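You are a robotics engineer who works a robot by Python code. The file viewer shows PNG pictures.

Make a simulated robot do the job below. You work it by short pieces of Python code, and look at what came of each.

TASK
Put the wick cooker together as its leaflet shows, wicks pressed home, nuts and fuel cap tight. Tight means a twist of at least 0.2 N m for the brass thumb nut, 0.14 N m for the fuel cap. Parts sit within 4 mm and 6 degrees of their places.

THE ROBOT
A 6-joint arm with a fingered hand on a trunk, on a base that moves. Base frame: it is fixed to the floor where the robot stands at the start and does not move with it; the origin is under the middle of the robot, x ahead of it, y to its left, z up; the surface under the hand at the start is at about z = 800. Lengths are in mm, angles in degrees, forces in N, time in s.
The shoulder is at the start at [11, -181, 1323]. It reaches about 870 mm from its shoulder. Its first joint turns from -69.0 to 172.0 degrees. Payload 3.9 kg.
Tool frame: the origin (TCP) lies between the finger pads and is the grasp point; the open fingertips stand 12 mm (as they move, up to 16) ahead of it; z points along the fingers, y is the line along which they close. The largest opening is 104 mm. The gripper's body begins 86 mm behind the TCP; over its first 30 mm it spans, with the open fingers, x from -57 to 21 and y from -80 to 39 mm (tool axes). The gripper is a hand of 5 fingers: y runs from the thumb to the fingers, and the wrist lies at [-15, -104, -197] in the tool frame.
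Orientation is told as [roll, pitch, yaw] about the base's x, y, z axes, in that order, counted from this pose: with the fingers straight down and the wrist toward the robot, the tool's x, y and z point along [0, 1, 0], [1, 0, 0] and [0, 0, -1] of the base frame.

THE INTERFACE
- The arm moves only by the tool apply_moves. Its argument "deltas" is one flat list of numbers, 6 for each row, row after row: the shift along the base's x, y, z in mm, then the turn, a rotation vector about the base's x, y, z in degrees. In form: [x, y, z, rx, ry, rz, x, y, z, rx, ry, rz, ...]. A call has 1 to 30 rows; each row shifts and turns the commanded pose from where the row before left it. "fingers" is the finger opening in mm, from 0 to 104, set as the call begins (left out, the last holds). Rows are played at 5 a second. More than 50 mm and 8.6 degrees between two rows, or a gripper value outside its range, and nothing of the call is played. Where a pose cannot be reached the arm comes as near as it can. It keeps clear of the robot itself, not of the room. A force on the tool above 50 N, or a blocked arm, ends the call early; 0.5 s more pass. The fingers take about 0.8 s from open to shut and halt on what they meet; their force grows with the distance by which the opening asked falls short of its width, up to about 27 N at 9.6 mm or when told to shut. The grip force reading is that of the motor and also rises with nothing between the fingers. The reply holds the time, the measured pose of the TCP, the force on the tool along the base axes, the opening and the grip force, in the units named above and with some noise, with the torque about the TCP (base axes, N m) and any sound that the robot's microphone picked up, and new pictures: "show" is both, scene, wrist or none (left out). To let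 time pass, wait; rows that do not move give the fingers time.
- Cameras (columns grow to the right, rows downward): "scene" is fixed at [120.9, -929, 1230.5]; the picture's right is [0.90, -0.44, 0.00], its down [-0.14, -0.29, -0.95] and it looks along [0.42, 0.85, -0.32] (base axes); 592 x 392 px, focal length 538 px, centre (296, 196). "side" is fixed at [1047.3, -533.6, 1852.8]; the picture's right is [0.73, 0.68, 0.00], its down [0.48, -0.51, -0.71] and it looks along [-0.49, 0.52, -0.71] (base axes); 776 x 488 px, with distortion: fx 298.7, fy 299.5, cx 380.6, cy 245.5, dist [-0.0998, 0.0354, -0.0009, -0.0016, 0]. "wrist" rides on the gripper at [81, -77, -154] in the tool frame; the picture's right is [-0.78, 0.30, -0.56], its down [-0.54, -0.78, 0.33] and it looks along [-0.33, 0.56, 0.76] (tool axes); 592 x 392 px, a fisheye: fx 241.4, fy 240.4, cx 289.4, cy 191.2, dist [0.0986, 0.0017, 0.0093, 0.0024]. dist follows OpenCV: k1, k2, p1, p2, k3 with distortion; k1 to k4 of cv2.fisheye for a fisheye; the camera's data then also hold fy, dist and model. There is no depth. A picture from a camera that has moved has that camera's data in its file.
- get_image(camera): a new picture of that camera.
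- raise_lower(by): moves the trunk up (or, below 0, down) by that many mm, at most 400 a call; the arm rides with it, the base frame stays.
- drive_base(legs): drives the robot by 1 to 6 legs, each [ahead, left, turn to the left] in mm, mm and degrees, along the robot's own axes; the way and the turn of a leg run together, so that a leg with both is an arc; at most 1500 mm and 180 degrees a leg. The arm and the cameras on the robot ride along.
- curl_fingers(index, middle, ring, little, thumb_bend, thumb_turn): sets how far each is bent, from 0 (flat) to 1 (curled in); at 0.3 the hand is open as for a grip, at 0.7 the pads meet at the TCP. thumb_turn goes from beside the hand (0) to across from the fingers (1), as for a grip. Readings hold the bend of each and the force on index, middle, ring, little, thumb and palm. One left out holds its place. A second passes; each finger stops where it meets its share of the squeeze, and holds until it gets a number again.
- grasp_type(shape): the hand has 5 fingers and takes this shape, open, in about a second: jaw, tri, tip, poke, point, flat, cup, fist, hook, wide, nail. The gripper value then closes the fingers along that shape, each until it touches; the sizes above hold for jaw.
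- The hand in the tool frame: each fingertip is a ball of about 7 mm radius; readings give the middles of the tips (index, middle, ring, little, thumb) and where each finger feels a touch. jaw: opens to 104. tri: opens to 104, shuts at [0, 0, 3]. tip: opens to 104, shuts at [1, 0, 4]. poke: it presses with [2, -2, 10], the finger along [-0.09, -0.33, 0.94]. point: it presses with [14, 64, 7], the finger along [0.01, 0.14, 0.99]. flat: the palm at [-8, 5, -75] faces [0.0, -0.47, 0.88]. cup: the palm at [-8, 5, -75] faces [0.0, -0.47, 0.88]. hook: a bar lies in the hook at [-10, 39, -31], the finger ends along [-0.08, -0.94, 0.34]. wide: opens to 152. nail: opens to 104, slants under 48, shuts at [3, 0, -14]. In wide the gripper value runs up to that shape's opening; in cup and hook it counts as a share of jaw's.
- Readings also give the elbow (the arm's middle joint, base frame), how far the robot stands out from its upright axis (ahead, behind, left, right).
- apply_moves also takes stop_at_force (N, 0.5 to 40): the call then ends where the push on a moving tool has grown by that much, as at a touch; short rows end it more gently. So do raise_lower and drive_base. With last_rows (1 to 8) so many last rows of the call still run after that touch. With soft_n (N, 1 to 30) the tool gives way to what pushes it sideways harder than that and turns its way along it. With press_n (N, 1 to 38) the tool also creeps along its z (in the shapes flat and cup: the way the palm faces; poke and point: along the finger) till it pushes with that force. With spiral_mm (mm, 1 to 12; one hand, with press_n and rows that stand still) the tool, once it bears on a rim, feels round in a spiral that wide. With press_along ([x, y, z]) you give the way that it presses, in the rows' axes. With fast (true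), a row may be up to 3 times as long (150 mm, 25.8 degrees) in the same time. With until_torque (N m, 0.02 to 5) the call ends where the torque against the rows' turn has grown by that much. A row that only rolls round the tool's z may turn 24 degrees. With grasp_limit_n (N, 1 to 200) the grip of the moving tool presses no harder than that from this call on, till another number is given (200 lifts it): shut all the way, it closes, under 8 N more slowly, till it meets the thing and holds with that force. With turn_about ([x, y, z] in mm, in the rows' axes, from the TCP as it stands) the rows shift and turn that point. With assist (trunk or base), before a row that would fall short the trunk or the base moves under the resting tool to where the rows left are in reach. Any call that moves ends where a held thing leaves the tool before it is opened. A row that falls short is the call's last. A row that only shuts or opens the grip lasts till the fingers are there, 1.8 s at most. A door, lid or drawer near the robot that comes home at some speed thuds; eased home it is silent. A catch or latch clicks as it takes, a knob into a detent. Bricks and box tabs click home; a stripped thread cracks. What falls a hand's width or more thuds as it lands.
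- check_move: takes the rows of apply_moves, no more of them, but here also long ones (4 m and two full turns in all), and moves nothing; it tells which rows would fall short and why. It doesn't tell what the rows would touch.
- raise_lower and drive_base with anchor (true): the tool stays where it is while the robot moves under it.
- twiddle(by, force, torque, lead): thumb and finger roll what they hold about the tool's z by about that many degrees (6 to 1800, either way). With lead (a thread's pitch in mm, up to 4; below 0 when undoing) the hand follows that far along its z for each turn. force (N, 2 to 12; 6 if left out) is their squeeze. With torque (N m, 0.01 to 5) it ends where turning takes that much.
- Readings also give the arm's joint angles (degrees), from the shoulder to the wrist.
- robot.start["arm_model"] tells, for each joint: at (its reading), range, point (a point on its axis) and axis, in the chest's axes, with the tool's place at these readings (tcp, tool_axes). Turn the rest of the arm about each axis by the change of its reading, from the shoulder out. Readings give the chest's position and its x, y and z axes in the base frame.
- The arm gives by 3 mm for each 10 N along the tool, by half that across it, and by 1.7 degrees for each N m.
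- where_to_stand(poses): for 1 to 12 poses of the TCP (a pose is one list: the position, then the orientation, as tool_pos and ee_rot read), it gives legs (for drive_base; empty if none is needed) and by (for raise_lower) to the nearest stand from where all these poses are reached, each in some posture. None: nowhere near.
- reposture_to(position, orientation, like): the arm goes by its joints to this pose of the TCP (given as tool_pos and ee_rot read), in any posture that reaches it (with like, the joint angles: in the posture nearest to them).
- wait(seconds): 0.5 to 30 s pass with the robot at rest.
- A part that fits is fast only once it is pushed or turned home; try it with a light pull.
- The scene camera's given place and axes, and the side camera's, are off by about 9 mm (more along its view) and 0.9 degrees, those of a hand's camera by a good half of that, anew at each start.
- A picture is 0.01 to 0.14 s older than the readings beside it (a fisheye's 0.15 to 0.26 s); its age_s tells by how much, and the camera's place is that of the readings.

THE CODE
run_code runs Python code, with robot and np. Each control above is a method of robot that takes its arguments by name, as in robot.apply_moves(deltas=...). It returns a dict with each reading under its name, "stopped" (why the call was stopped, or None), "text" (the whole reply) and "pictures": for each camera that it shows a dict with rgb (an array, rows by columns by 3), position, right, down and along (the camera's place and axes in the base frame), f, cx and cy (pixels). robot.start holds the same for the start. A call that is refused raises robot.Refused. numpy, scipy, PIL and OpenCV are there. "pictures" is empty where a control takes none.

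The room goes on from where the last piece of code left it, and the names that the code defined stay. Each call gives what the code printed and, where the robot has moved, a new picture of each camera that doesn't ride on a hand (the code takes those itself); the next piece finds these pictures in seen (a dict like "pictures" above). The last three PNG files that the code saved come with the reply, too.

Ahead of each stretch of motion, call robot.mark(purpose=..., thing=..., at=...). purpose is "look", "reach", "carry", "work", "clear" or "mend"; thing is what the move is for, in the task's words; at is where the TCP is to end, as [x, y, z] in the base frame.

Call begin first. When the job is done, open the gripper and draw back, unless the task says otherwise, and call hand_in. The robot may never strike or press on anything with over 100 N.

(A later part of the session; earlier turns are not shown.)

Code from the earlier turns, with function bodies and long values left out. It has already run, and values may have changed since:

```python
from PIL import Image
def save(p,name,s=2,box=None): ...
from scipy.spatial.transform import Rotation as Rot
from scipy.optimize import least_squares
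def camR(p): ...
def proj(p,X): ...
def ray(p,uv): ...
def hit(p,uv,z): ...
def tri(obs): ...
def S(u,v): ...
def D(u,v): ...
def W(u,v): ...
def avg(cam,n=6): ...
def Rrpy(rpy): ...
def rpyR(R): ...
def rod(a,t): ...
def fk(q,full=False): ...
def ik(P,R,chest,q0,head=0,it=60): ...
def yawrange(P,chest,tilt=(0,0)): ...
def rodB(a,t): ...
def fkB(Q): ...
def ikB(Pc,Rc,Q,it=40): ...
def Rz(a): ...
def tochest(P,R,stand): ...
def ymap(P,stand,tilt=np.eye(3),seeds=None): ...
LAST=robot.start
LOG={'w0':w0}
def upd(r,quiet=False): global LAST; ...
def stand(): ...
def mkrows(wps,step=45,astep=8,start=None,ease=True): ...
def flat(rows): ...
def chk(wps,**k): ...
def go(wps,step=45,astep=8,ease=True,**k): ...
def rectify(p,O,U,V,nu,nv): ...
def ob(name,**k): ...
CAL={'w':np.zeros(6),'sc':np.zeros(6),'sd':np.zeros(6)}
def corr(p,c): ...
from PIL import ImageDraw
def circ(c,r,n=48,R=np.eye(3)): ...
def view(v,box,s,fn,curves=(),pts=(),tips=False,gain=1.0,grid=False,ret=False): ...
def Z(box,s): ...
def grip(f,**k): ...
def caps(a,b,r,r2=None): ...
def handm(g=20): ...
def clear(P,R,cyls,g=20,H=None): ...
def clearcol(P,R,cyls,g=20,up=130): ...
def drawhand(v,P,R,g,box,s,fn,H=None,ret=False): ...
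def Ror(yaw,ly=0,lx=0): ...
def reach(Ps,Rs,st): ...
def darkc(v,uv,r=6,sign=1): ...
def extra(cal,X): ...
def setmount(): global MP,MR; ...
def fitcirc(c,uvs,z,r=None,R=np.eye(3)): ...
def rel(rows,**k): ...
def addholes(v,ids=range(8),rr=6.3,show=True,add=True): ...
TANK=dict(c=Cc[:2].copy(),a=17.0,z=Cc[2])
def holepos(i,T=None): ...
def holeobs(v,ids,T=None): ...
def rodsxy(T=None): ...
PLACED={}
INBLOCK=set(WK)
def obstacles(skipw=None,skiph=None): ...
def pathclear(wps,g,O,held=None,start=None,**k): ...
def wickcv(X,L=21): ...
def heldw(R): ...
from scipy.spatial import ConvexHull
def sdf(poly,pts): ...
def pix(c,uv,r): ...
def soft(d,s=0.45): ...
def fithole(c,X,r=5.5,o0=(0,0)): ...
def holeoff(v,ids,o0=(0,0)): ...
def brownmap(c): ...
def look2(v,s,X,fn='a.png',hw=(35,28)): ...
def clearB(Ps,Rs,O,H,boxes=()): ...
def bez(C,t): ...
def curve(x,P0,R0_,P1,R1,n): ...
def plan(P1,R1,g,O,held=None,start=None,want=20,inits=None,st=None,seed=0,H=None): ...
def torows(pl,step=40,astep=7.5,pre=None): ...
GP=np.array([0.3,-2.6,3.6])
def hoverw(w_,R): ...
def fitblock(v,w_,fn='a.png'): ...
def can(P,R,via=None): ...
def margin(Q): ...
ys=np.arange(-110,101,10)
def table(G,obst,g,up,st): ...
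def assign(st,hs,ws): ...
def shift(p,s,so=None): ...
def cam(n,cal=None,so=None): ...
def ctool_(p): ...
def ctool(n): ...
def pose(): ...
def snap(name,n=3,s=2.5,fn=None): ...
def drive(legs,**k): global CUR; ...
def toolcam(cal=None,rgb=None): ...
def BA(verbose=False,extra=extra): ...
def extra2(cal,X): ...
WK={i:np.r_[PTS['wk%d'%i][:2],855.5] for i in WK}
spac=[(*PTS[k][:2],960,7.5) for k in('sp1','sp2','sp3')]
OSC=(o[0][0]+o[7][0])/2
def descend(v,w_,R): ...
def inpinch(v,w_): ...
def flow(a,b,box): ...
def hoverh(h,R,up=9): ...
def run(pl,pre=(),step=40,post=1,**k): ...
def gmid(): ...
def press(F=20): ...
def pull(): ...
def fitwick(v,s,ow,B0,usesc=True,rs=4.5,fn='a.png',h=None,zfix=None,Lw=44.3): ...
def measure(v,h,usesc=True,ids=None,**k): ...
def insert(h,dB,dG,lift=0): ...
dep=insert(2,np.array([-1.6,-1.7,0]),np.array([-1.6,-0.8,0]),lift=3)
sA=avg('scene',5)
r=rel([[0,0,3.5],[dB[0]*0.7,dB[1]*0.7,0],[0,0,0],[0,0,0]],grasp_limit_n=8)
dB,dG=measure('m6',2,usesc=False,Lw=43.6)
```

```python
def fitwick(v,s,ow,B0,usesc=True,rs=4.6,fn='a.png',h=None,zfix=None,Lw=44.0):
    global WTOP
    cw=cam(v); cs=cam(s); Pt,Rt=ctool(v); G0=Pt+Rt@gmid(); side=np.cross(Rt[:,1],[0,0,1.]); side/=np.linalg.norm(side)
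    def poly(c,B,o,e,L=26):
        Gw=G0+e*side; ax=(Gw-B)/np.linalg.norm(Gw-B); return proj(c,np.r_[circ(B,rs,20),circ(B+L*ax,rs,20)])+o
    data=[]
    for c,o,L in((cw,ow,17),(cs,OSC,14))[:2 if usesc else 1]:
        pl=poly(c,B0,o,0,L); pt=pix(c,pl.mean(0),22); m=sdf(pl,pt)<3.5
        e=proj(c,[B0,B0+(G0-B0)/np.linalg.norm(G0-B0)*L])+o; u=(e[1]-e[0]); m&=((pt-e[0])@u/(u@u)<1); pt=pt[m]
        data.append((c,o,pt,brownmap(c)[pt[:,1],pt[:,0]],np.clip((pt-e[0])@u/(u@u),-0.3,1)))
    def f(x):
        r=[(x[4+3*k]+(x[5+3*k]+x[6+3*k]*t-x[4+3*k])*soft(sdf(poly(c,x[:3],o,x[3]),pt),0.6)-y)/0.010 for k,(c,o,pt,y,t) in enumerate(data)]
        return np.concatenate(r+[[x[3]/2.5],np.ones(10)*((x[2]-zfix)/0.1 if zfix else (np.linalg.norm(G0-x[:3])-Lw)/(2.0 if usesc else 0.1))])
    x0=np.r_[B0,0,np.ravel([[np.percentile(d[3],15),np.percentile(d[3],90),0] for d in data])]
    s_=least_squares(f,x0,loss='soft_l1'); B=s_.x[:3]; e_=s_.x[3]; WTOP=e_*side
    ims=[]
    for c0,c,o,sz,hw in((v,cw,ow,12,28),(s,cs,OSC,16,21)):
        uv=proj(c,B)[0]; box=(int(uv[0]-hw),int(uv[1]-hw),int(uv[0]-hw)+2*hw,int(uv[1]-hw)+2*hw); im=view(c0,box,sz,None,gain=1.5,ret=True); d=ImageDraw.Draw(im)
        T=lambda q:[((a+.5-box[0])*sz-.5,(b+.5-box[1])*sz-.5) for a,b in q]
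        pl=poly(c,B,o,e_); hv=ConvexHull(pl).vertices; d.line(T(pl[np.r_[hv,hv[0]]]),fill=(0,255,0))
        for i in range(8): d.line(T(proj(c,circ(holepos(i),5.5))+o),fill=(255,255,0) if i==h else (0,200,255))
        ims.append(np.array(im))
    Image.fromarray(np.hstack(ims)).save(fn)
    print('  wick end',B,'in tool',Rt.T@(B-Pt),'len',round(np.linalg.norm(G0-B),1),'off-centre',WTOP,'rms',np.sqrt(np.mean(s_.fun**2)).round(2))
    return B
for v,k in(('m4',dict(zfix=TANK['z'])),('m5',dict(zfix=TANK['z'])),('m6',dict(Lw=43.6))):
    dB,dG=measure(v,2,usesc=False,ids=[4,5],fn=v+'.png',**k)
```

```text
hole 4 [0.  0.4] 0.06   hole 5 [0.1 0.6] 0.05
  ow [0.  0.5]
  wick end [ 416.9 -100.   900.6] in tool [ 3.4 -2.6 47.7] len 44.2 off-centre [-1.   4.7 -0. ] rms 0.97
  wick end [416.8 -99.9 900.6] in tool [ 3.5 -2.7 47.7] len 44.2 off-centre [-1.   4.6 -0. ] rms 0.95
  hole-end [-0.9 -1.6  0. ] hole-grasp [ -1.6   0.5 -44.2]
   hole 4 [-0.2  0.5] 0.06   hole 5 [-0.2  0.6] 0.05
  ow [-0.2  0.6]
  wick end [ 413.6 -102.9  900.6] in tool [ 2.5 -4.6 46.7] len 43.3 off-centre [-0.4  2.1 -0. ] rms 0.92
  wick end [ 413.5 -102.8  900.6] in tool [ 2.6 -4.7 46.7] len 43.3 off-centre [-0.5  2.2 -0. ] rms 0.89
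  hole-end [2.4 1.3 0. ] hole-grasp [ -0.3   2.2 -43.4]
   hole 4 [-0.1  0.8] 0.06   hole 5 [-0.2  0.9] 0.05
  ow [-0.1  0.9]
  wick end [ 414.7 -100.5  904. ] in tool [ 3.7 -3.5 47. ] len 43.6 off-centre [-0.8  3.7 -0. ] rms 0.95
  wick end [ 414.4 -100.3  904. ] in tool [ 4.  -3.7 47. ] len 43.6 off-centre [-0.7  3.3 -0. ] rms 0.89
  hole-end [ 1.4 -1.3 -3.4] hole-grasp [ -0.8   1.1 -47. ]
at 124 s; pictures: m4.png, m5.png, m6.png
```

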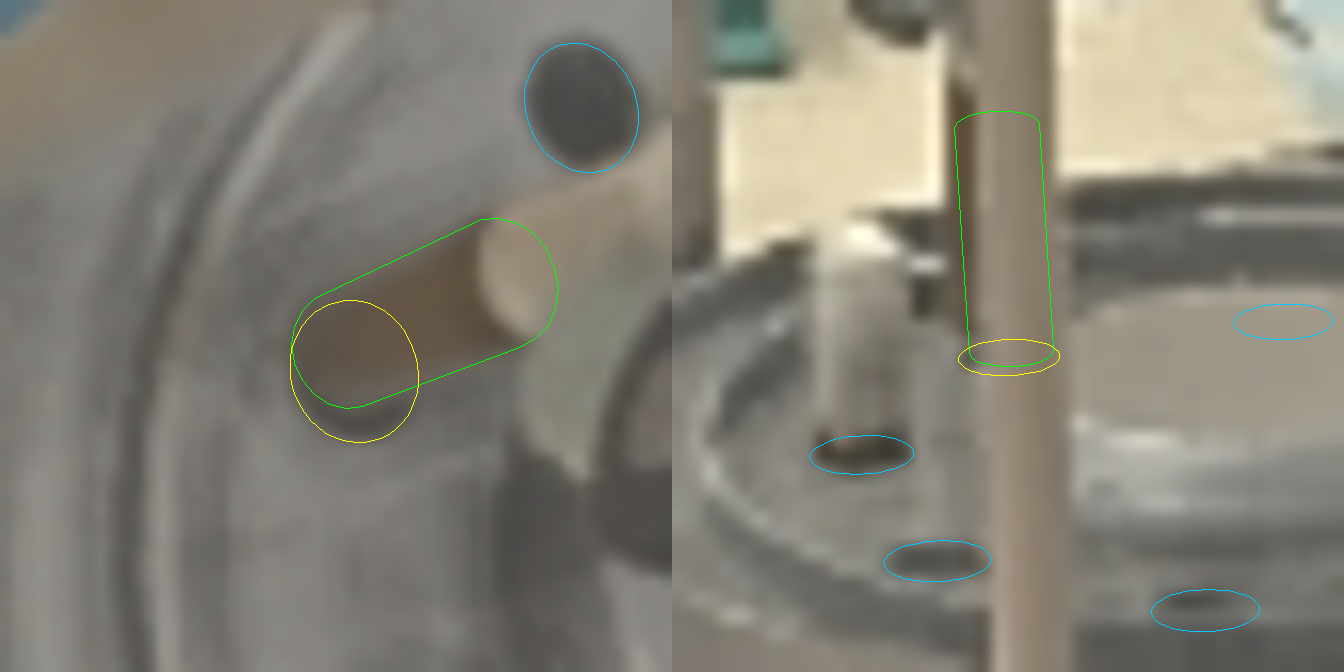

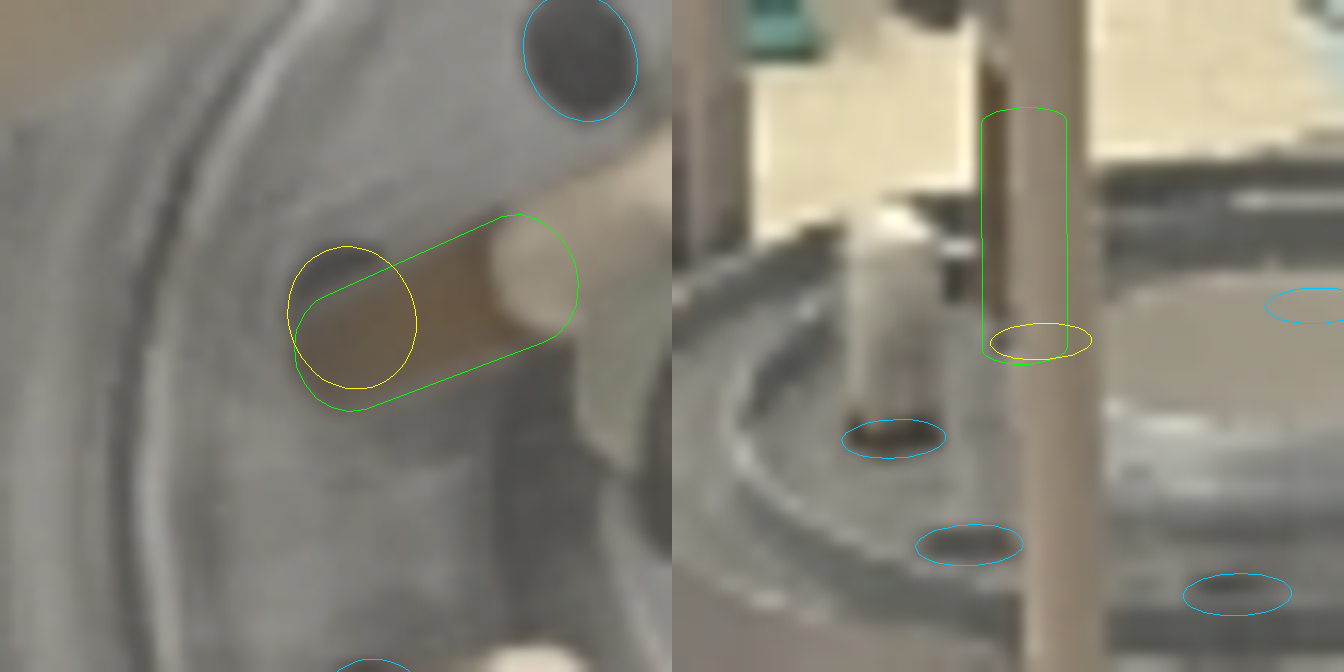

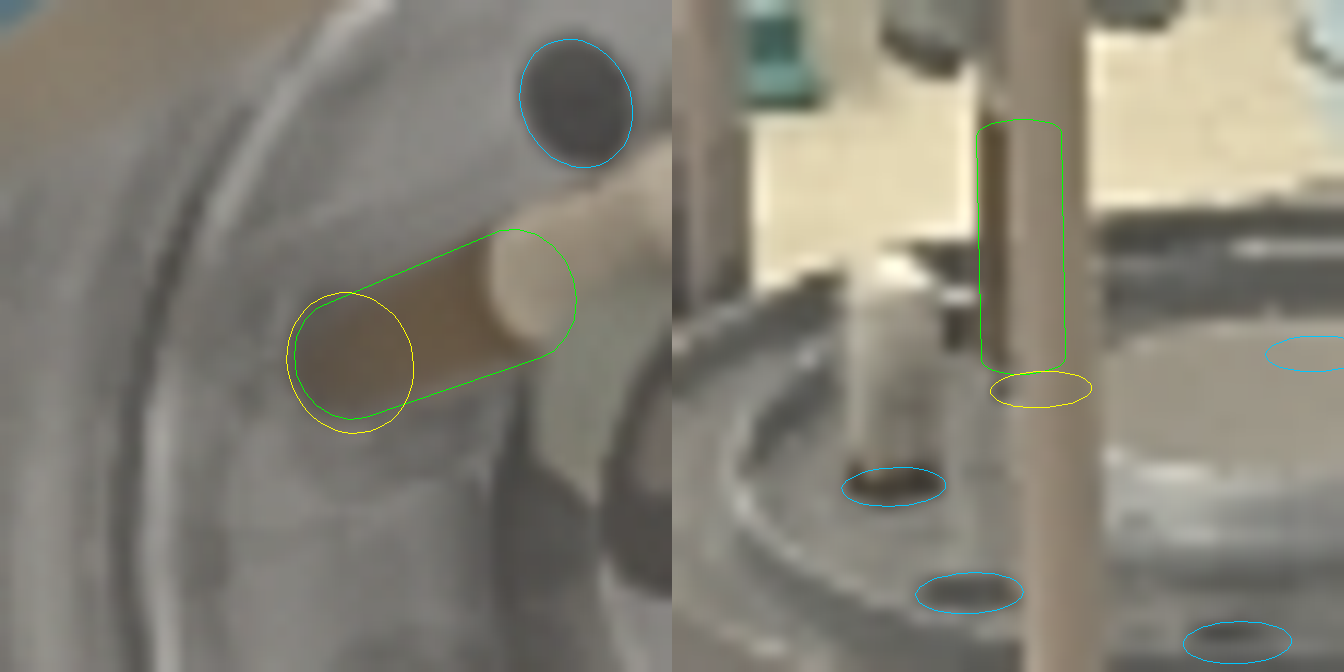

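```python
def insert(h,dB,dG,lift=0):
    robot.mark(purpose='work',thing='wick',at=[float(v) for v in pose()[0]+[dG[0],dG[1],dB[2]-24]])
    z0=pose()[0][2]; gap=-dB[2]; e=(dG-dB)[:2]/4
    if lift: rows=[[0,0,lift],[dB[0],dB[1],0],[0,0,-lift],[0,0,-3]]
    elif gap<5: rows=[[dB[0],dB[1],0],[0,0,-gap*0.4],[0,0,-gap*0.6],[0,0,-3]]
    else: rows=[[dB[0],dB[1],-(gap-3)/2],[0,0,-(gap-3)/2],[0,0,-3],[0,0,-3]]
    rows+=[[0,0,-3]]+[[e[0],e[1],-4.5]]*4+[[0,0,-3]]*3
    r=rel(rows,stop_at_force=3); depth=z0-pose()[0][2]-gap; print('  depth %.1f'%depth,r['fingertips'][0],r['fingertips'][4],r['finger forces'],r.get('touch'),r.get('heard')); return depth
dep=insert(2,dB,dG-WTOP)
snap('m7'); sA=avg('scene',5); look2('m7',sA,holepos(2)+[0,0,10])
```

```text
t 127.3 P [419.2, -104.5, 923.3] rpy [-0.1, 0.1, 11.8] F [0.3, 0.7, 0.4] M [-0.02, -0.03, -0.02] gap 3.9 gf 4.6 stop stopped in row 12: the force on the tool changed by as much as was asked; the commanded pose now lies on the row's line, as far along as the tool got
  depth 24.0 [1.0, 7.5, 3.9] [-0.7, -11.5, 3.4] [4.7, 0.0, 0.0, 0.0, 4.2, 0.0] [[2.9, 2.8, 4.0], None, None, None, [3.3, -7.0, 3.3]] snap
at 127 s; pictures: scene, side, a.png
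```

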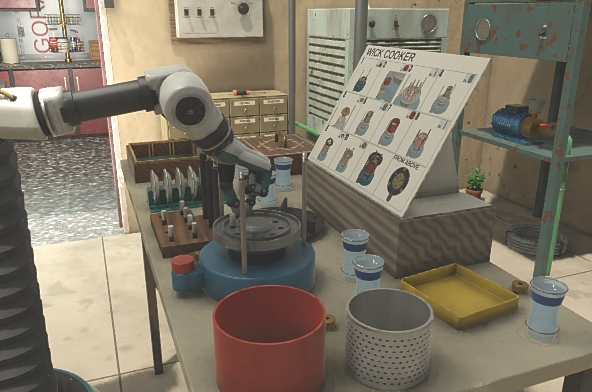

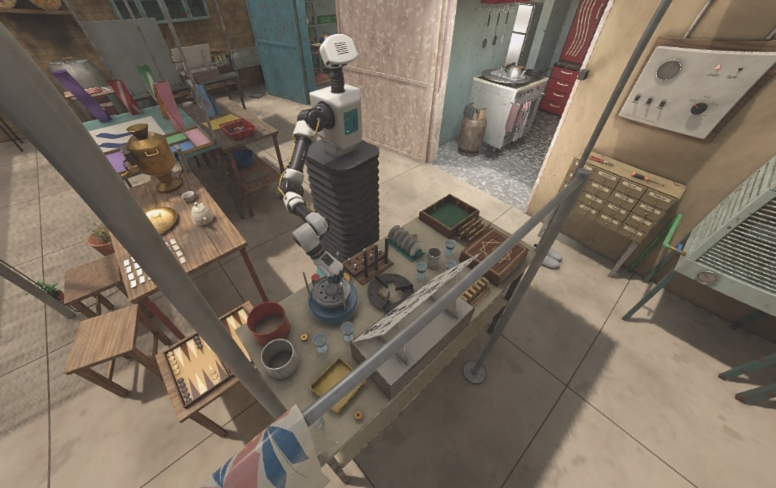

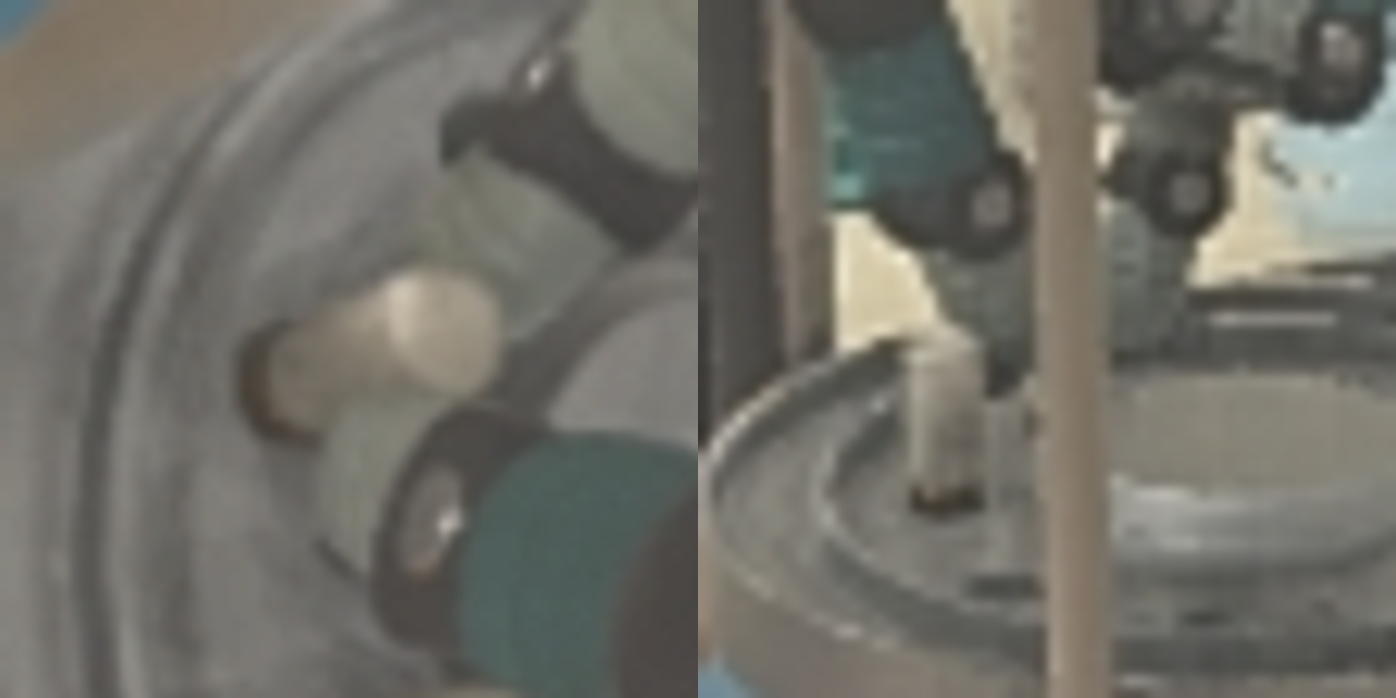

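```python
def upd(r,quiet=False):
    global LAST
    LAST=r
    print('t',r['clock'],'P',r['tool_pos'],'rpy',r['ee_rot'],'F',r['wrist_force'],'M',r['moment'],'gap',r['finger_gap'],'gf',r['gripper_force'],'heard',r.get('heard'),'stop',(r['stopped'] or '')[:70])
    return r
def pull(d=None):
    f=LAST['wrist_force'][2]; z0=pose()[0][2]; d=d or float(np.clip(2.0+0.55*f,2,5.2)); r=rel([[0,0,d],[0,0,0],[0,0,0]]); print('  pull %.1f mm: mean F'%d,r.get('mean force'),'rose %.1f'%(pose()[0][2]-z0)); return r
r=pull()
```

```text
t 128.3 P [419.5, -105.4, 923.5] rpy [-0.1, 0.1, 11.8] F [0.3, 0.2, -3.8] M [0.0, 0.0, 0.01] gap 4.9 gf 7.6 heard None stop 
  pull 2.2 mm: mean F [0.3, 1.26, -2.59] rose 0.2
at 128 s; pictures: scene, side
```

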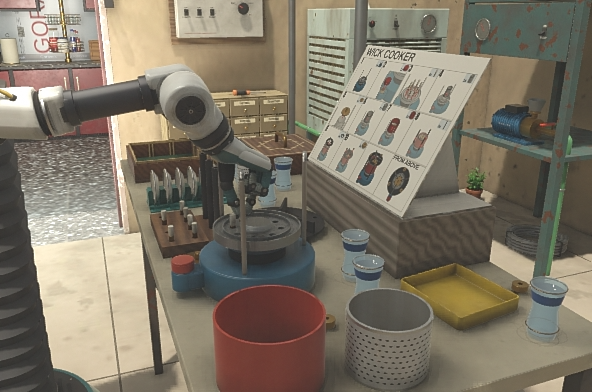

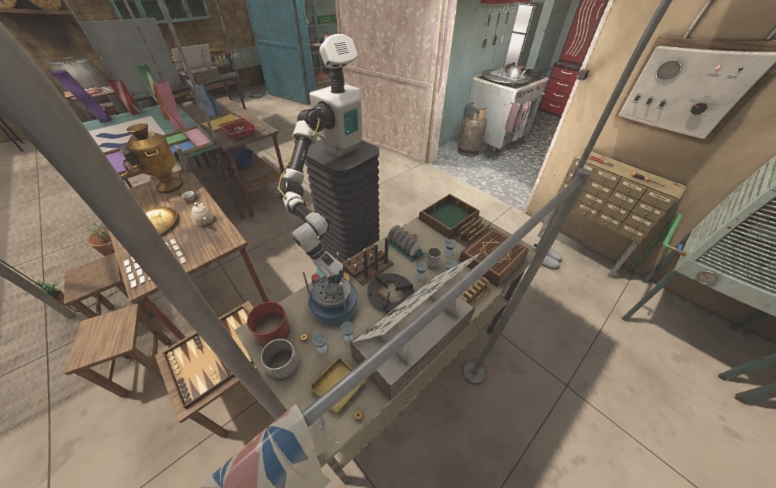

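```python
PLACED[2]=True
H=handm(20)[::2]
def opts(h,placed,leans):
    O=[(*holepos(i)[:2],925.5,5) for i in placed if i!=h]
    for l in leans:
        Rs=np.array([Ror(y,*l) for y in ys]); Ps=holepos(h)+[0,0,19]-Rs@GP
        cr=np.min([clearB(Ps+[0,0,d],Rs,rodsxy(),H) for d in range(0,61,20)],0); cw=clearB(Ps,Rs,O,H); m=reach(Ps,Rs,stand())[0]
        print('hole',h,l,' '.join('%d:(%d,%d)'%(y,a,b) for y,a,b,mm in zip(ys,cr,cw,m) if a>=12 and mm>5))
opts(1,[2,3],[(0,0),(10,0)]); opts(0,[1,2,3],[(0,0),(10,0),(-10,0),(20,0)]); opts(7,[0,1,2,3],[(0,0)]); opts(6,[7,0,1,2,3],[(-10,0),(-20,0)]); opts(5,[6,7,0,1,2,3],[(-30,0),(-25,0)]); opts(4,[5,6,7,0,1,2,3],[(-30,0),(-20,0)])
```

```text
hole 1 (0, 0) -10:(13,0) 0:(17,0) 40:(15,9)
hole 1 (10, 0) -30:(13,0) -20:(21,0) -10:(24,0) 0:(18,0)
hole 0 (0, 0) -100:(24,10) -90:(18,6) -80:(13,3)
hole 0 (10, 0) -50:(12,0)
hole 0 (-10, 0) 
hole 0 (20, 0) -60:(14,-1) -50:(17,0) -40:(12,1)
hole 7 (0, 0) -90:(24,0) -80:(25,1) -70:(25,3) -60:(23,6) -50:(19,9) -40:(14,13)
hole 6 (-10, 0) -80:(16,12) -70:(18,16) -60:(21,19) -50:(23,22) -40:(23,20) -30:(19,16) -20:(15,12)
hole 6 (-20, 0) -60:(15,17) -50:(15,21) -40:(14,18) -30:(13,14) -20:(13,10) 0:(13,2) 10:(16,-1) 20:(12,-4)
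hole 5 (-30, 0) -60:(12,6) -10:(18,-5) 0:(24,-2) 10:(23,1) 20:(19,4) 30:(14,7)
hole 5 (-25, 0) -20:(13,-6) -10:(20,-5) 0:(22,-2) 10:(21,1) 20:(17,4)
hole 4 (-30, 0) 30:(12,6) 40:(16,2) 50:(24,-1) 60:(27,-4) 70:(20,-6) 80:(13,-5)
hole 4 (-20, 0) -30:(16,2) -20:(19,6) -10:(21,9) 0:(23,12) 10:(25,16) 20:(25,12) 30:(24,8) 40:(23,4) 50:(17,0) 60:(12,-3)
at 128 s; pictures: none, as the robot has not moved
```

```python
def popts(w_,leans):
    O=[(*WK[i][:2],856,5) for i in INBLOCK if i!=w_]
    for l in leans:
        Rs=np.array([Ror(y,*l) for y in ys]); Ps=WK[w_]-[0,0,5]-Rs@GP
        cr=np.min([clearB(Ps+[0,0,d],Rs,rodsxy()+spac,H) for d in range(0,61,20)],0); cw=clearB(Ps,Rs,O,H); m=np.minimum(reach(Ps,Rs,stand())[0],reach(Ps+[0,0,50],Rs,stand())[0])
        print('wick',w_,l,' '.join('%d:(%d,%d,m%d)'%(y,a,b,mm) for y,a,b,mm in zip(ys,cr,cw,m) if a>=8 and mm>3))
popts(8,[(-20,0),(-25,0),(-30,0),(-20,10)]); popts(7,[(-20,0),(-25,0),(-30,0)]); popts(6,[(0,0)]); popts(5,[(0,0)]); popts(1,[(-10,0)])
def leave_to(w_,Rp):
    P,R=pose(); tgt=hoverw(w_,Rp)
    pl=plan(tgt,Rp,22,obstacles(),start=(P+[0,0,18],R))
    if not pl['ok']: return None
    robot.mark(purpose='reach',thing='wick',at=[float(v) for v in tgt-[0,0,26]])
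    return run(pl,pre=[[0,0,0],[0,0,6],[0,0,12]],fingers=21)
Rp=Ror(35)
if leave_to(3,Rp): snap('n1'); X=fitblock('n1',3); print(ctool('n1')[0])
```

```text
wick 8 (-20, 0) 80:(9,12,m21) 90:(12,10,m24) 100:(13,9,m18)
wick 8 (-25, 0) 60:(11,18,m12) 70:(13,15,m17) 80:(15,12,m21) 90:(17,10,m24) 100:(19,8,m23)
wick 8 (-30, 0) 50:(13,22,m5) 60:(17,19,m10) 70:(18,16,m15) 80:(20,12,m20) 90:(22,9,m23) 100:(25,8,m26)
wick 8 (-20, 10) 80:(11,16,m14) 90:(15,15,m17) 100:(19,14,m15)
wick 7 (-20, 0) 50:(8,9,m19) 60:(10,6,m23) 70:(9,5,m27) 80:(10,6,m29) 90:(14,9,m27) 100:(19,9,m20)
wick 7 (-25, 0) 40:(10,11,m12) 50:(13,7,m17) 60:(13,5,m21) 70:(13,4,m25) 80:(16,6,m29) 90:(20,9,m31) 100:(23,8,m26)
wick 7 (-30, 0) 30:(12,9,m4) 40:(16,9,m9) 50:(15,6,m15) 60:(15,4,m20) 70:(18,4,m25) 80:(21,6,m28) 90:(27,9,m31) 100:(28,7,m32)
wick 6 (0, 0) -110:(12,8,m4) -100:(19,7,m7) -90:(20,8,m6) -80:(15,10,m6) -70:(11,13,m6)
wick 5 (0, 0) -110:(16,12,m5) -100:(22,11,m10) -90:(25,11,m12) -80:(26,12,m12) -70:(26,15,m12) -60:(24,18,m13) -50:(21,21,m15) -40:(15,17,m17) -30:(10,14,m19)
wick 1 (-10, 0) -90:(18,34,m6) -80:(24,30,m10) -70:(33,25,m10) -60:(44,20,m10) -50:(43,15,m10) -40:(40,11,m11) -30:(40,8,m14) -20:(41,7,m17) -10:(43,7,m21) 0:(44,8,m25) 10:(47,11,m27) 20:(44,14,m28) 30:(39,18,m29) 40:(34,23,m31) 50:(33,25,m33) 60:(34,29,m37) 70:(37,33,m41) 80:(42,37,m34) 90:(40,34,m25) 100:(25,32,m16)
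plan: length 357 shortfall 0.0 reach margin 28 zmax 958 [15 22 24 20 22 26 22 39 38 30 21 19]
t 133.0 P [333.9, 138.9, 881.5] rpy [0.1, -0.3, 35.1] F [0.1, -0.3, -0.1] M [-0.01, -0.02, 0.02] gap 20.1 gf 0.0 heard pop stop 
  wick top [332.8 134.9 855.5] vs map [ 0.8 -2.5  0. ] rms 1.65
[334.7 138.6 881.5]
at 133 s; pictures: scene, side, a.png
```

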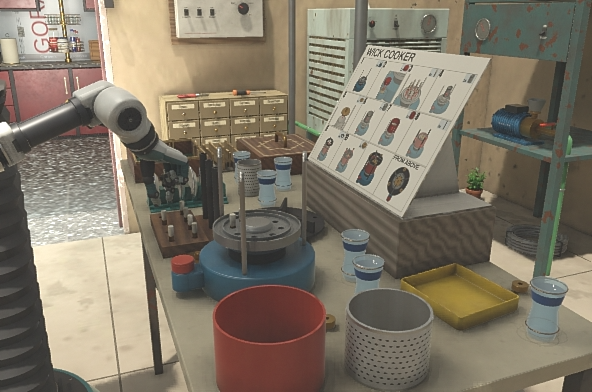

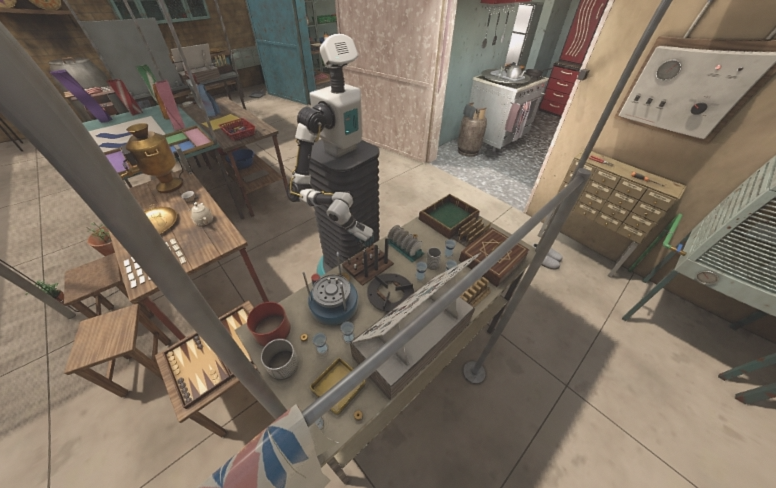

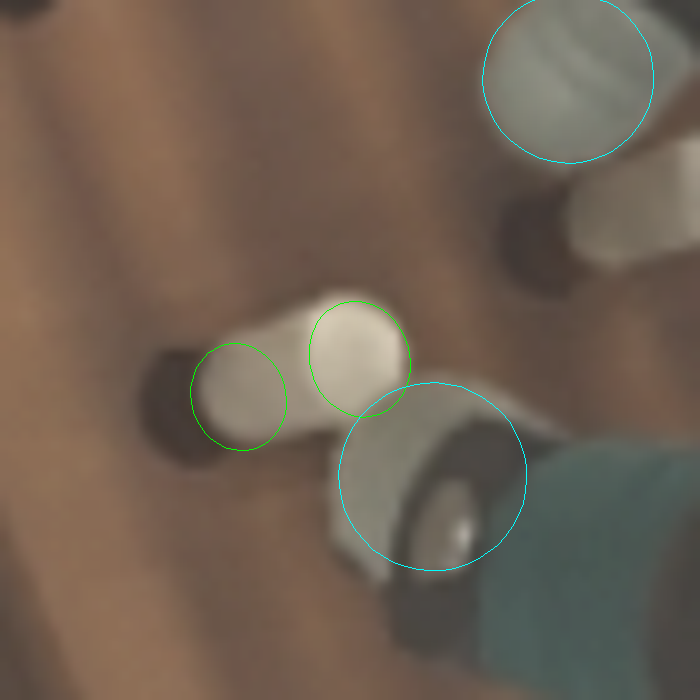

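```python
sA=avg('scene',8); sD=avg('side',8)
view(sA,(215,195,275,240),16,'a.png',wickcv(holepos(3)+[0,0,24.5],22)+wickcv(holepos(2)+[0,0,24.5],22),gain=1.3)
view(sD,(312,270,352,305),22,'b.png',wickcv(holepos(3)+[0,0,24.5],22)+wickcv(holepos(2)+[0,0,24.5],22),gain=1.3)
```

```text
at 133 s; pictures: a.png, b.png
```

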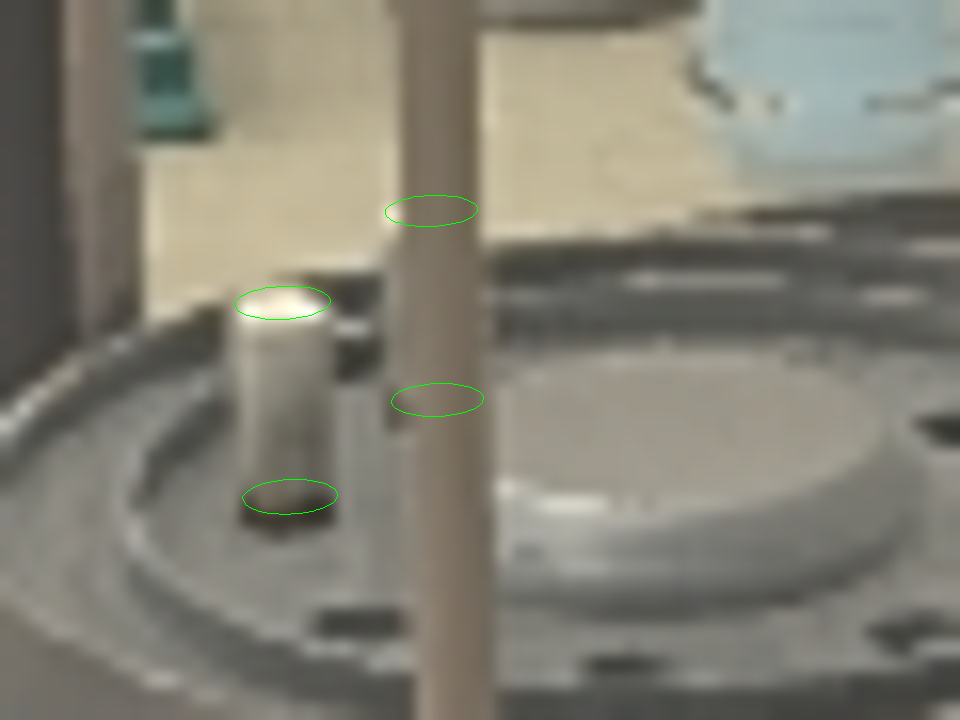

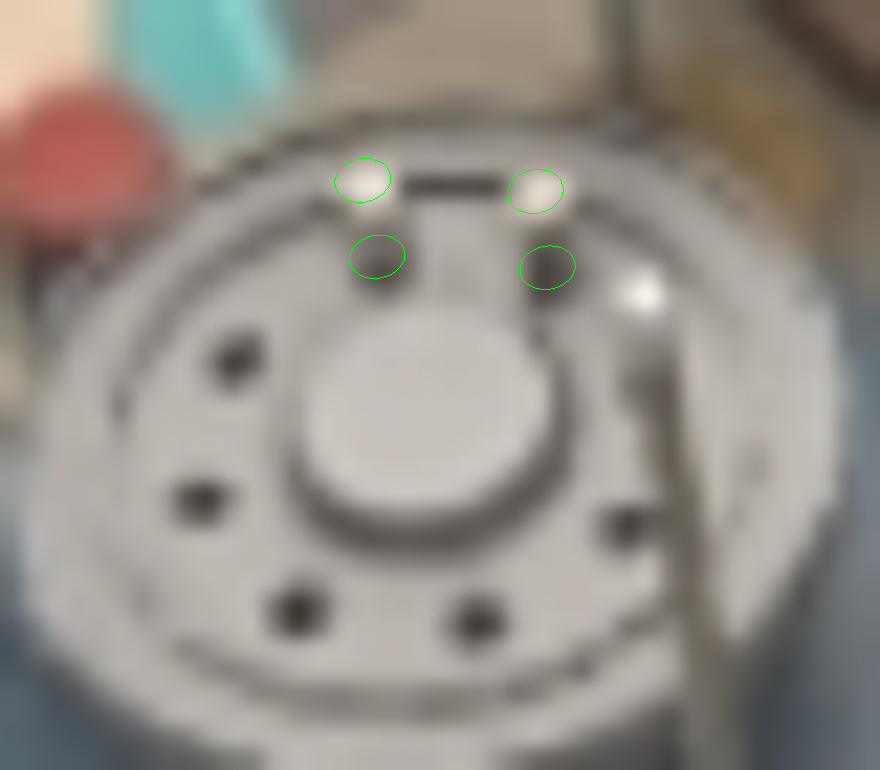

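```python
Pt,Rt=ctool('n1'); d=np.array([332.4,136.5,850.5])-(Pt+Rp@GP); print(d)
rel([list(d*[1,1,0.55]),[0,0,d[2]*0.33],[0,0,d[2]*0.12],[0,0,0]])
snap('n2'); t=inpinch('n2',3); print(LAST['fingertips'])
```

```text
[ -0.   -0.8 -27.4]
t 133.9 P [333.9, 137.4, 853.9] rpy [0.1, -0.3, 35.1] F [-0.3, 0.2, 0.2] M [-0.01, 0.02, -0.01] gap 20.1 gf 0.0 heard None stop 
  wick top [330.5 135.9 855.5] vs map [-1.4 -1.5  0. ] rms 1.42
  grasp point in tool [ 0.7 -4.1  2.5] want [ 0.3 -2.6  3.6]
[[-0.2, 17.4, 3.9], [-9.7, -3.0, -46.5], [-24.3, -6.3, -55.2], [-36.2, -7.9, -61.9], [-0.5, -18.8, 3.4]]
at 134 s; pictures: scene, side, a.png
```

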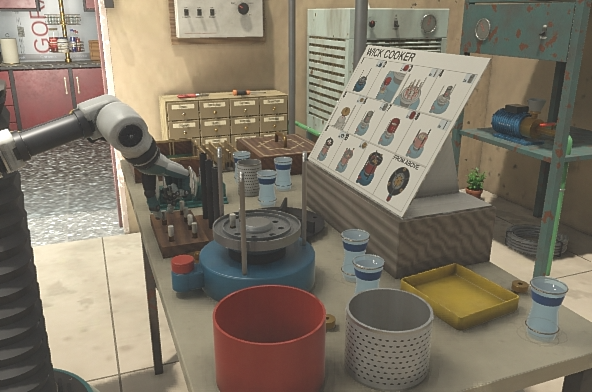

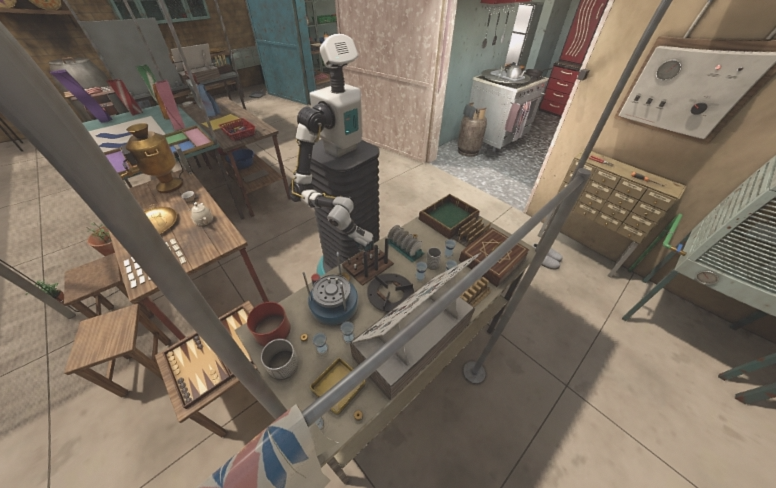

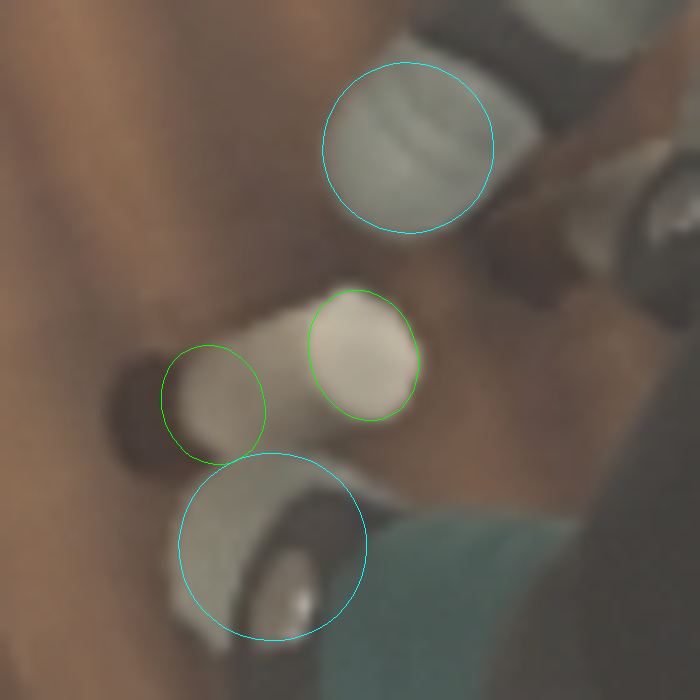

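```python
def carry(w_,h,Rh,name,usesc=False,up=6):
    global dB,dG
    r=grip(0,grasp_limit_n=11); print('  ',r['fingertips'][0],r['fingertips'][4],r['finger forces'],r.get('touch'))
    if r['finger_gap']<2 or r['finger_gap']>9: print('bad grip'); return
    INBLOCK.discard(w_); P,R=pose(); Lw=float((P+R@gmid())[2]-(855.5-49.0)); print('  Lw',Lw)
    pl=plan(hoverh(h,Rh,up+Lw-44),Rh,10,obstacles(),held=heldw(Rh),start=(P+[0,0,30],R))
    if not pl['ok']: return
    robot.mark(purpose='carry',thing='wick',at=[float(v) for v in hoverh(h,Rh,-24)])
    r=run(pl,pre=[[0,0,10],[0,0,20]],post=2)
    if r is None: return
    print('  ',r['fingertips'][0],r['fingertips'][4],r['finger forces'])
    snap(name); dB,dG=measure(name,h,usesc=usesc,Lw=Lw); return Lw
Lw=carry(3,1,Ror(40),'n3')
```

```text
t 135.0 P [333.9, 137.5, 854.1] rpy [0.1, -0.3, 35.1] F [0.3, 0.1, -0.1] M [-0.02, 0.0, 0.01] gap 5.2 gf 10.9 heard None stop 
   [1.9, 6.9, 3.9] [-0.3, -12.6, 2.1] [8.2, 0.0, 0.1, 0.0, 8.1, 0.1] [[2.0, 2.5, 4.1], None, None, None, [1.2, -7.4, 2.7]]
  Lw 44.58651943908876
plan: length 344 shortfall 0.0 reach margin 28 zmax 1004 [25 28 33 35 32 20 26 32 22 21 28 10]
t 138.8 P [448.8, -103.9, 954.6] rpy [-0.1, 0.4, 39.9] F [0.4, -0.5, -0.5] M [-0.02, -0.01, 0.03] gap 4.0 gf 10.9 heard None stop 
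   [2.2, 7.2, 4.3] [0.6, -12.2, 2.9] [10.5, 0.0, 0.0, 0.0, 10.4, 0.0]
   hole 4 [-0.7  2. ] 0.09   hole 5 [-0.6  2.2] 0.09   hole 6 [-0.3  2. ] 0.08   hole 7 [-0.3  1.7] 0.08
  ow [-0.5  2. ]
  wick end [ 448.4 -104.6  905.8] in tool [-0.5 -0.8 48.1] len 44.6 off-centre [ 0.1 -0.1  0. ] rms 0.81
  wick end [ 448.4 -104.6  905.8] in tool [-0.5 -0.9 48.1] len 44.6 off-centre [-0.2  0.2 -0. ] rms 0.86
  hole-end [-1.3 -0.3 -5.2] hole-grasp [ -0.   -2.5 -50.2]
at 139 s; pictures: scene, side, a.png
```

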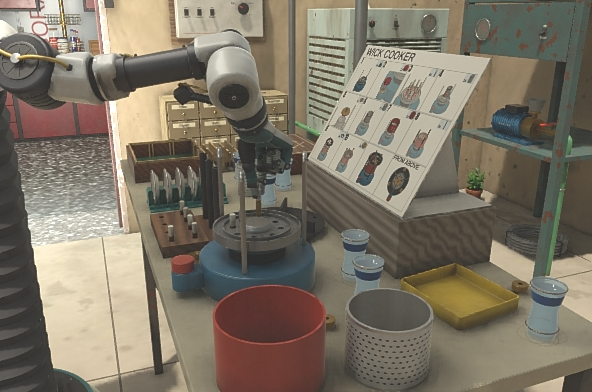

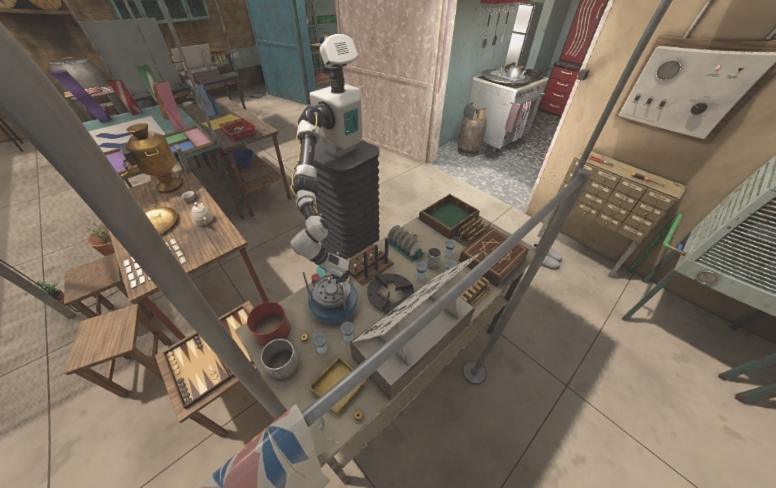

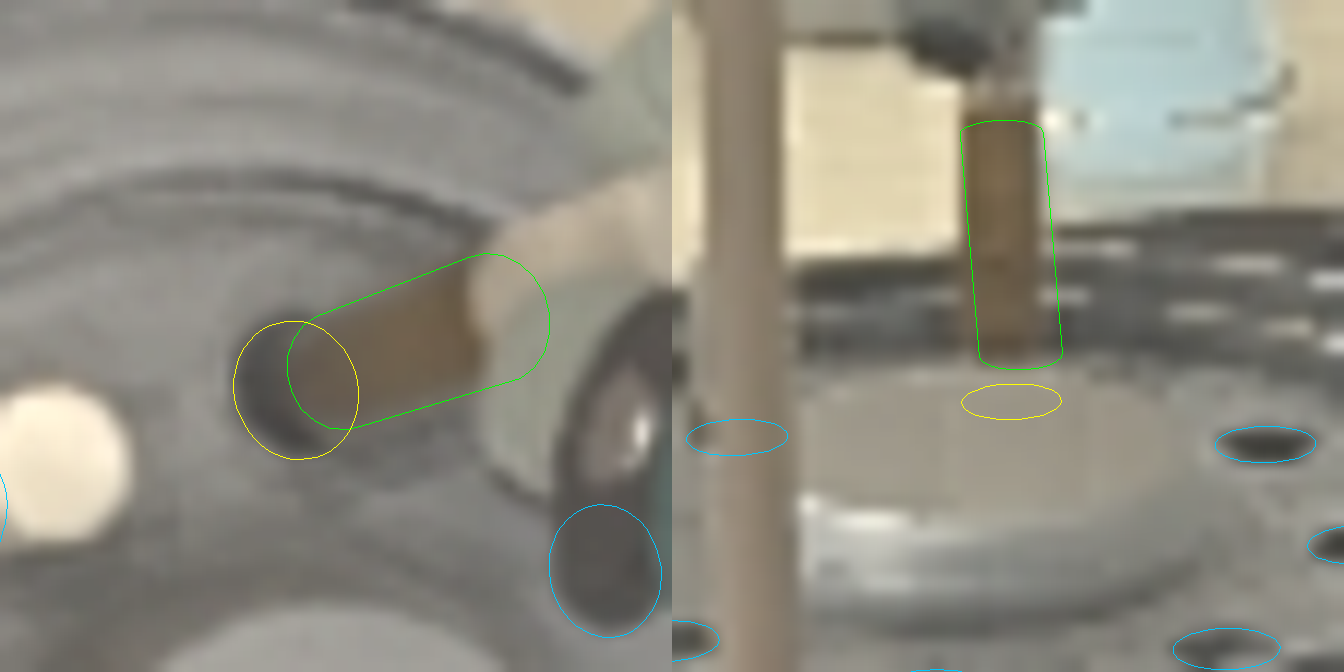

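```python
def refine(v,h,ids=None,extra_obs=()):
    p=LOG[v]; p.setdefault('pos0',np.array(p['position'])); p.setdefault('R0',camR(p).copy())
    p['position']=p['pos0'].copy(); p['right'],p['down'],p['along']=p['R0']; c=cam(v); ob_=list(extra_obs)
    for i in (ids or range(8)):
        if i in PLACED or i==h: continue
        o,q=fithole(c,holepos(i))
        if 0<q<0.105 and np.abs(o).max()<4: ob_.append((holepos(i),proj(c,holepos(i))[0]+o,0.15)); print('   hole',i,o.round(2),round(q,2),end='')
    C=np.r_[TANK['c'],TANK['z']]
    def ap(x):
        H=Rot.from_rotvec(x[3:],degrees=True).as_matrix(); q=dict(p); q['position']=H@(p['pos0']-C)+C+x[:3]; q['right'],q['down'],q['along']=p['R0']@H.T; return q
    def f(x):
        c=corr(ap(x),CAL['w']); return np.concatenate([(proj(c,X)[0]-uv)/s for X,uv,s in ob_]+[x/[1.3,1.3,1.0,.15,.15,.4]])
    s=least_squares(f,np.zeros(6)); q=ap(s.x)
    for k in('position','right','down','along'): p[k]=q[k]
    print('\n  pose fix',s.x.round(2),'resid',np.abs(s.fun[:-6]).max().round(1) if ob_ else None)
def measure(v,h,usesc=False,ids=None,extra_obs=(),**k):
    s=LOG[v].get('sc') or avg('scene',8); LOG[v]['sc']=s; refine(v,h,ids,extra_obs); ow=np.zeros(2)
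    Pt,Rt=ctool(v); G=Pt+Rt@gmid(); B=G-[0,0,44]
    B=fitwick(v,s,ow,B,usesc=usesc,h=h,**k); B=fitwick(v,s,ow,B,usesc=usesc,h=h,**k)
    H=holepos(h); print('  hole-end',H-B,'hole-grasp',H-G); return H-B,H-G
dB,dG=measure('n3',1,Lw=Lw)
```

```text
hole 4 [-0.7  2. ] 0.09   hole 5 [-0.6  2.2] 0.09   hole 6 [-0.3  2. ] 0.08   hole 7 [-0.3  1.7] 0.08
  pose fix [ 1.4  1.1 -0.6  0.  -0.   0.1] resid 0.9
  wick end [ 448.6 -104.9  905.3] in tool [-0.9 -2.7 48.1] len 44.6 off-centre [ 1.1 -1.4  0. ] rms 0.85
  wick end [ 448.5 -105.   905.3] in tool [-0.9 -2.8 48.1] len 44.6 off-centre [ 0.7 -0.8  0. ] rms 0.87
  hole-end [-1.5  0.1 -4.6] hole-grasp [ -0.4  -2.2 -49.1]
at 139 s; pictures: a.png
```

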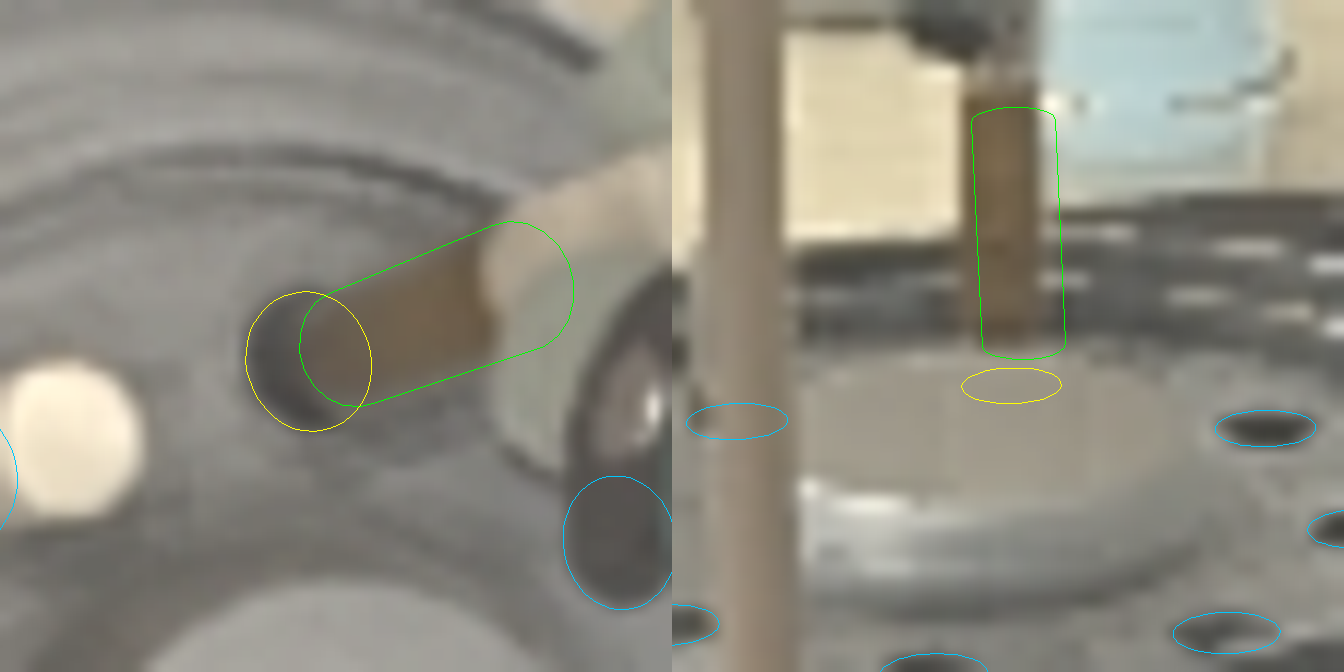

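```python
def fuse(v,h,dB,du,dv,sl=1.5):
    B0=holepos(h)-dB; cw=cam(v); cs=cam(LOG[v]['sc']); a=proj(cw,B0)[0]; b=proj(cs,B0)[0]+np.array([du,dv])/16
    s=least_squares(lambda B:np.r_[(proj(cw,B)[0]-a)/0.45,(proj(cs,B)[0]-b)/[0.3,0.45],(B[2]-B0[2])/sl],B0); print('  fused hole-end',holepos(h)-s.x); return holepos(h)-s.x
def insert(h,dB,dG,lift=0,F=3.5):
    robot.mark(purpose='work',thing='wick',at=[float(v) for v in pose()[0]+[dG[0],dG[1],dB[2]-24]])
    z0=pose()[0][2]; gap=-dB[2]; e=(dG-dB)[:2]/4
    if lift: rows=[[0,0,lift],[dB[0],dB[1],0],[0,0,-lift],[0,0,-3]]
    elif gap<5: rows=[[dB[0],dB[1],0],[0,0,-gap*0.4],[0,0,-gap*0.6],[0,0,-3]]
    else: rows=[[dB[0],dB[1],-(gap-3)/2],[0,0,-(gap-3)/2],[0,0,-3],[0,0,-3]]
    rows+=[[0,0,-3]]+[[e[0],e[1],-4.5]]*4+[[0,0,-3]]*3
    r=rel(rows,stop_at_force=F); depth=z0-pose()[0][2]-gap; print('  depth %.1f'%depth,r['fingertips'][0],r['fingertips'][4],r['finger forces'],r.get('touch')); return depth
def press(F=9):
    r=rel([[0,0,-2]]*7+[[0,0,0]],stop_at_force=F); print('  ',r['fingertips'][0],r['fingertips'][4],r['finger forces'],r.get('touch')); return r
def pull():
    global PULLD
    f=LAST['wrist_force'][2]; z0=pose()[0][2]; PULLD=d=float(np.clip(1.2+0.55*f,1.2,4.5)); r=rel([[0,0,d],[0,0,0],[0,0,0]]); print('  pull %.1f mm: mean F'%d,r.get('mean force'),'rose %.1f'%(pose()[0][2]-z0)); return r
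def seat(h,dB,dG,name,**k):
    dep=insert(h,dB,dG,**k); ok=False
    if dep>19:
        if LAST.get('heard')!='snap': press()
        if LAST.get('heard')=='snap':
            pull(); ok=LAST.get('heard') is None
    if ok: PLACED[h]=True
    snap(name); look2(name,avg('scene',5),holepos(h)+[0,0,10]); print('SEATED' if ok else 'NOT SEATED'); return ok
dB2=fuse('n3',1,dB,-19,-20)
ok=seat(1,dB2,dG-WTOP+(dB2-dB)*[.5,.5,0],'n4')
```

```text
fused hole-end [ 0.2 -0.2 -7. ]
t 141.6 P [449.7, -104.7, 923.0] rpy [-0.2, 0.2, 39.9] F [0.2, 1.3, -0.4] M [0.01, -0.03, 0.02] gap 3.8 gf 11.2 heard snap stop stopped in row 11: the force on the tool changed by as much as was ask
  depth 24.6 [2.2, 7.2, 4.3] [0.6, -12.2, 2.9] [11.2, 0.0, 0.0, 0.1, 10.2, 0.1] [[1.2, 3.8, 4.4], None, None, None, [0.7, -6.7, 3.8]]
t 142.2 P [449.4, -104.7, 923.5] rpy [-0.2, 0.2, 39.9] F [0.3, 2.6, -3.2] M [0.0, -0.03, -0.01] gap 3.4 gf 11.0 heard None stop 
  pull 1.2 mm: mean F [0.66, 2.15, -2.15] rose 0.5
SEATED
at 142 s; pictures: scene, side, a.png
```

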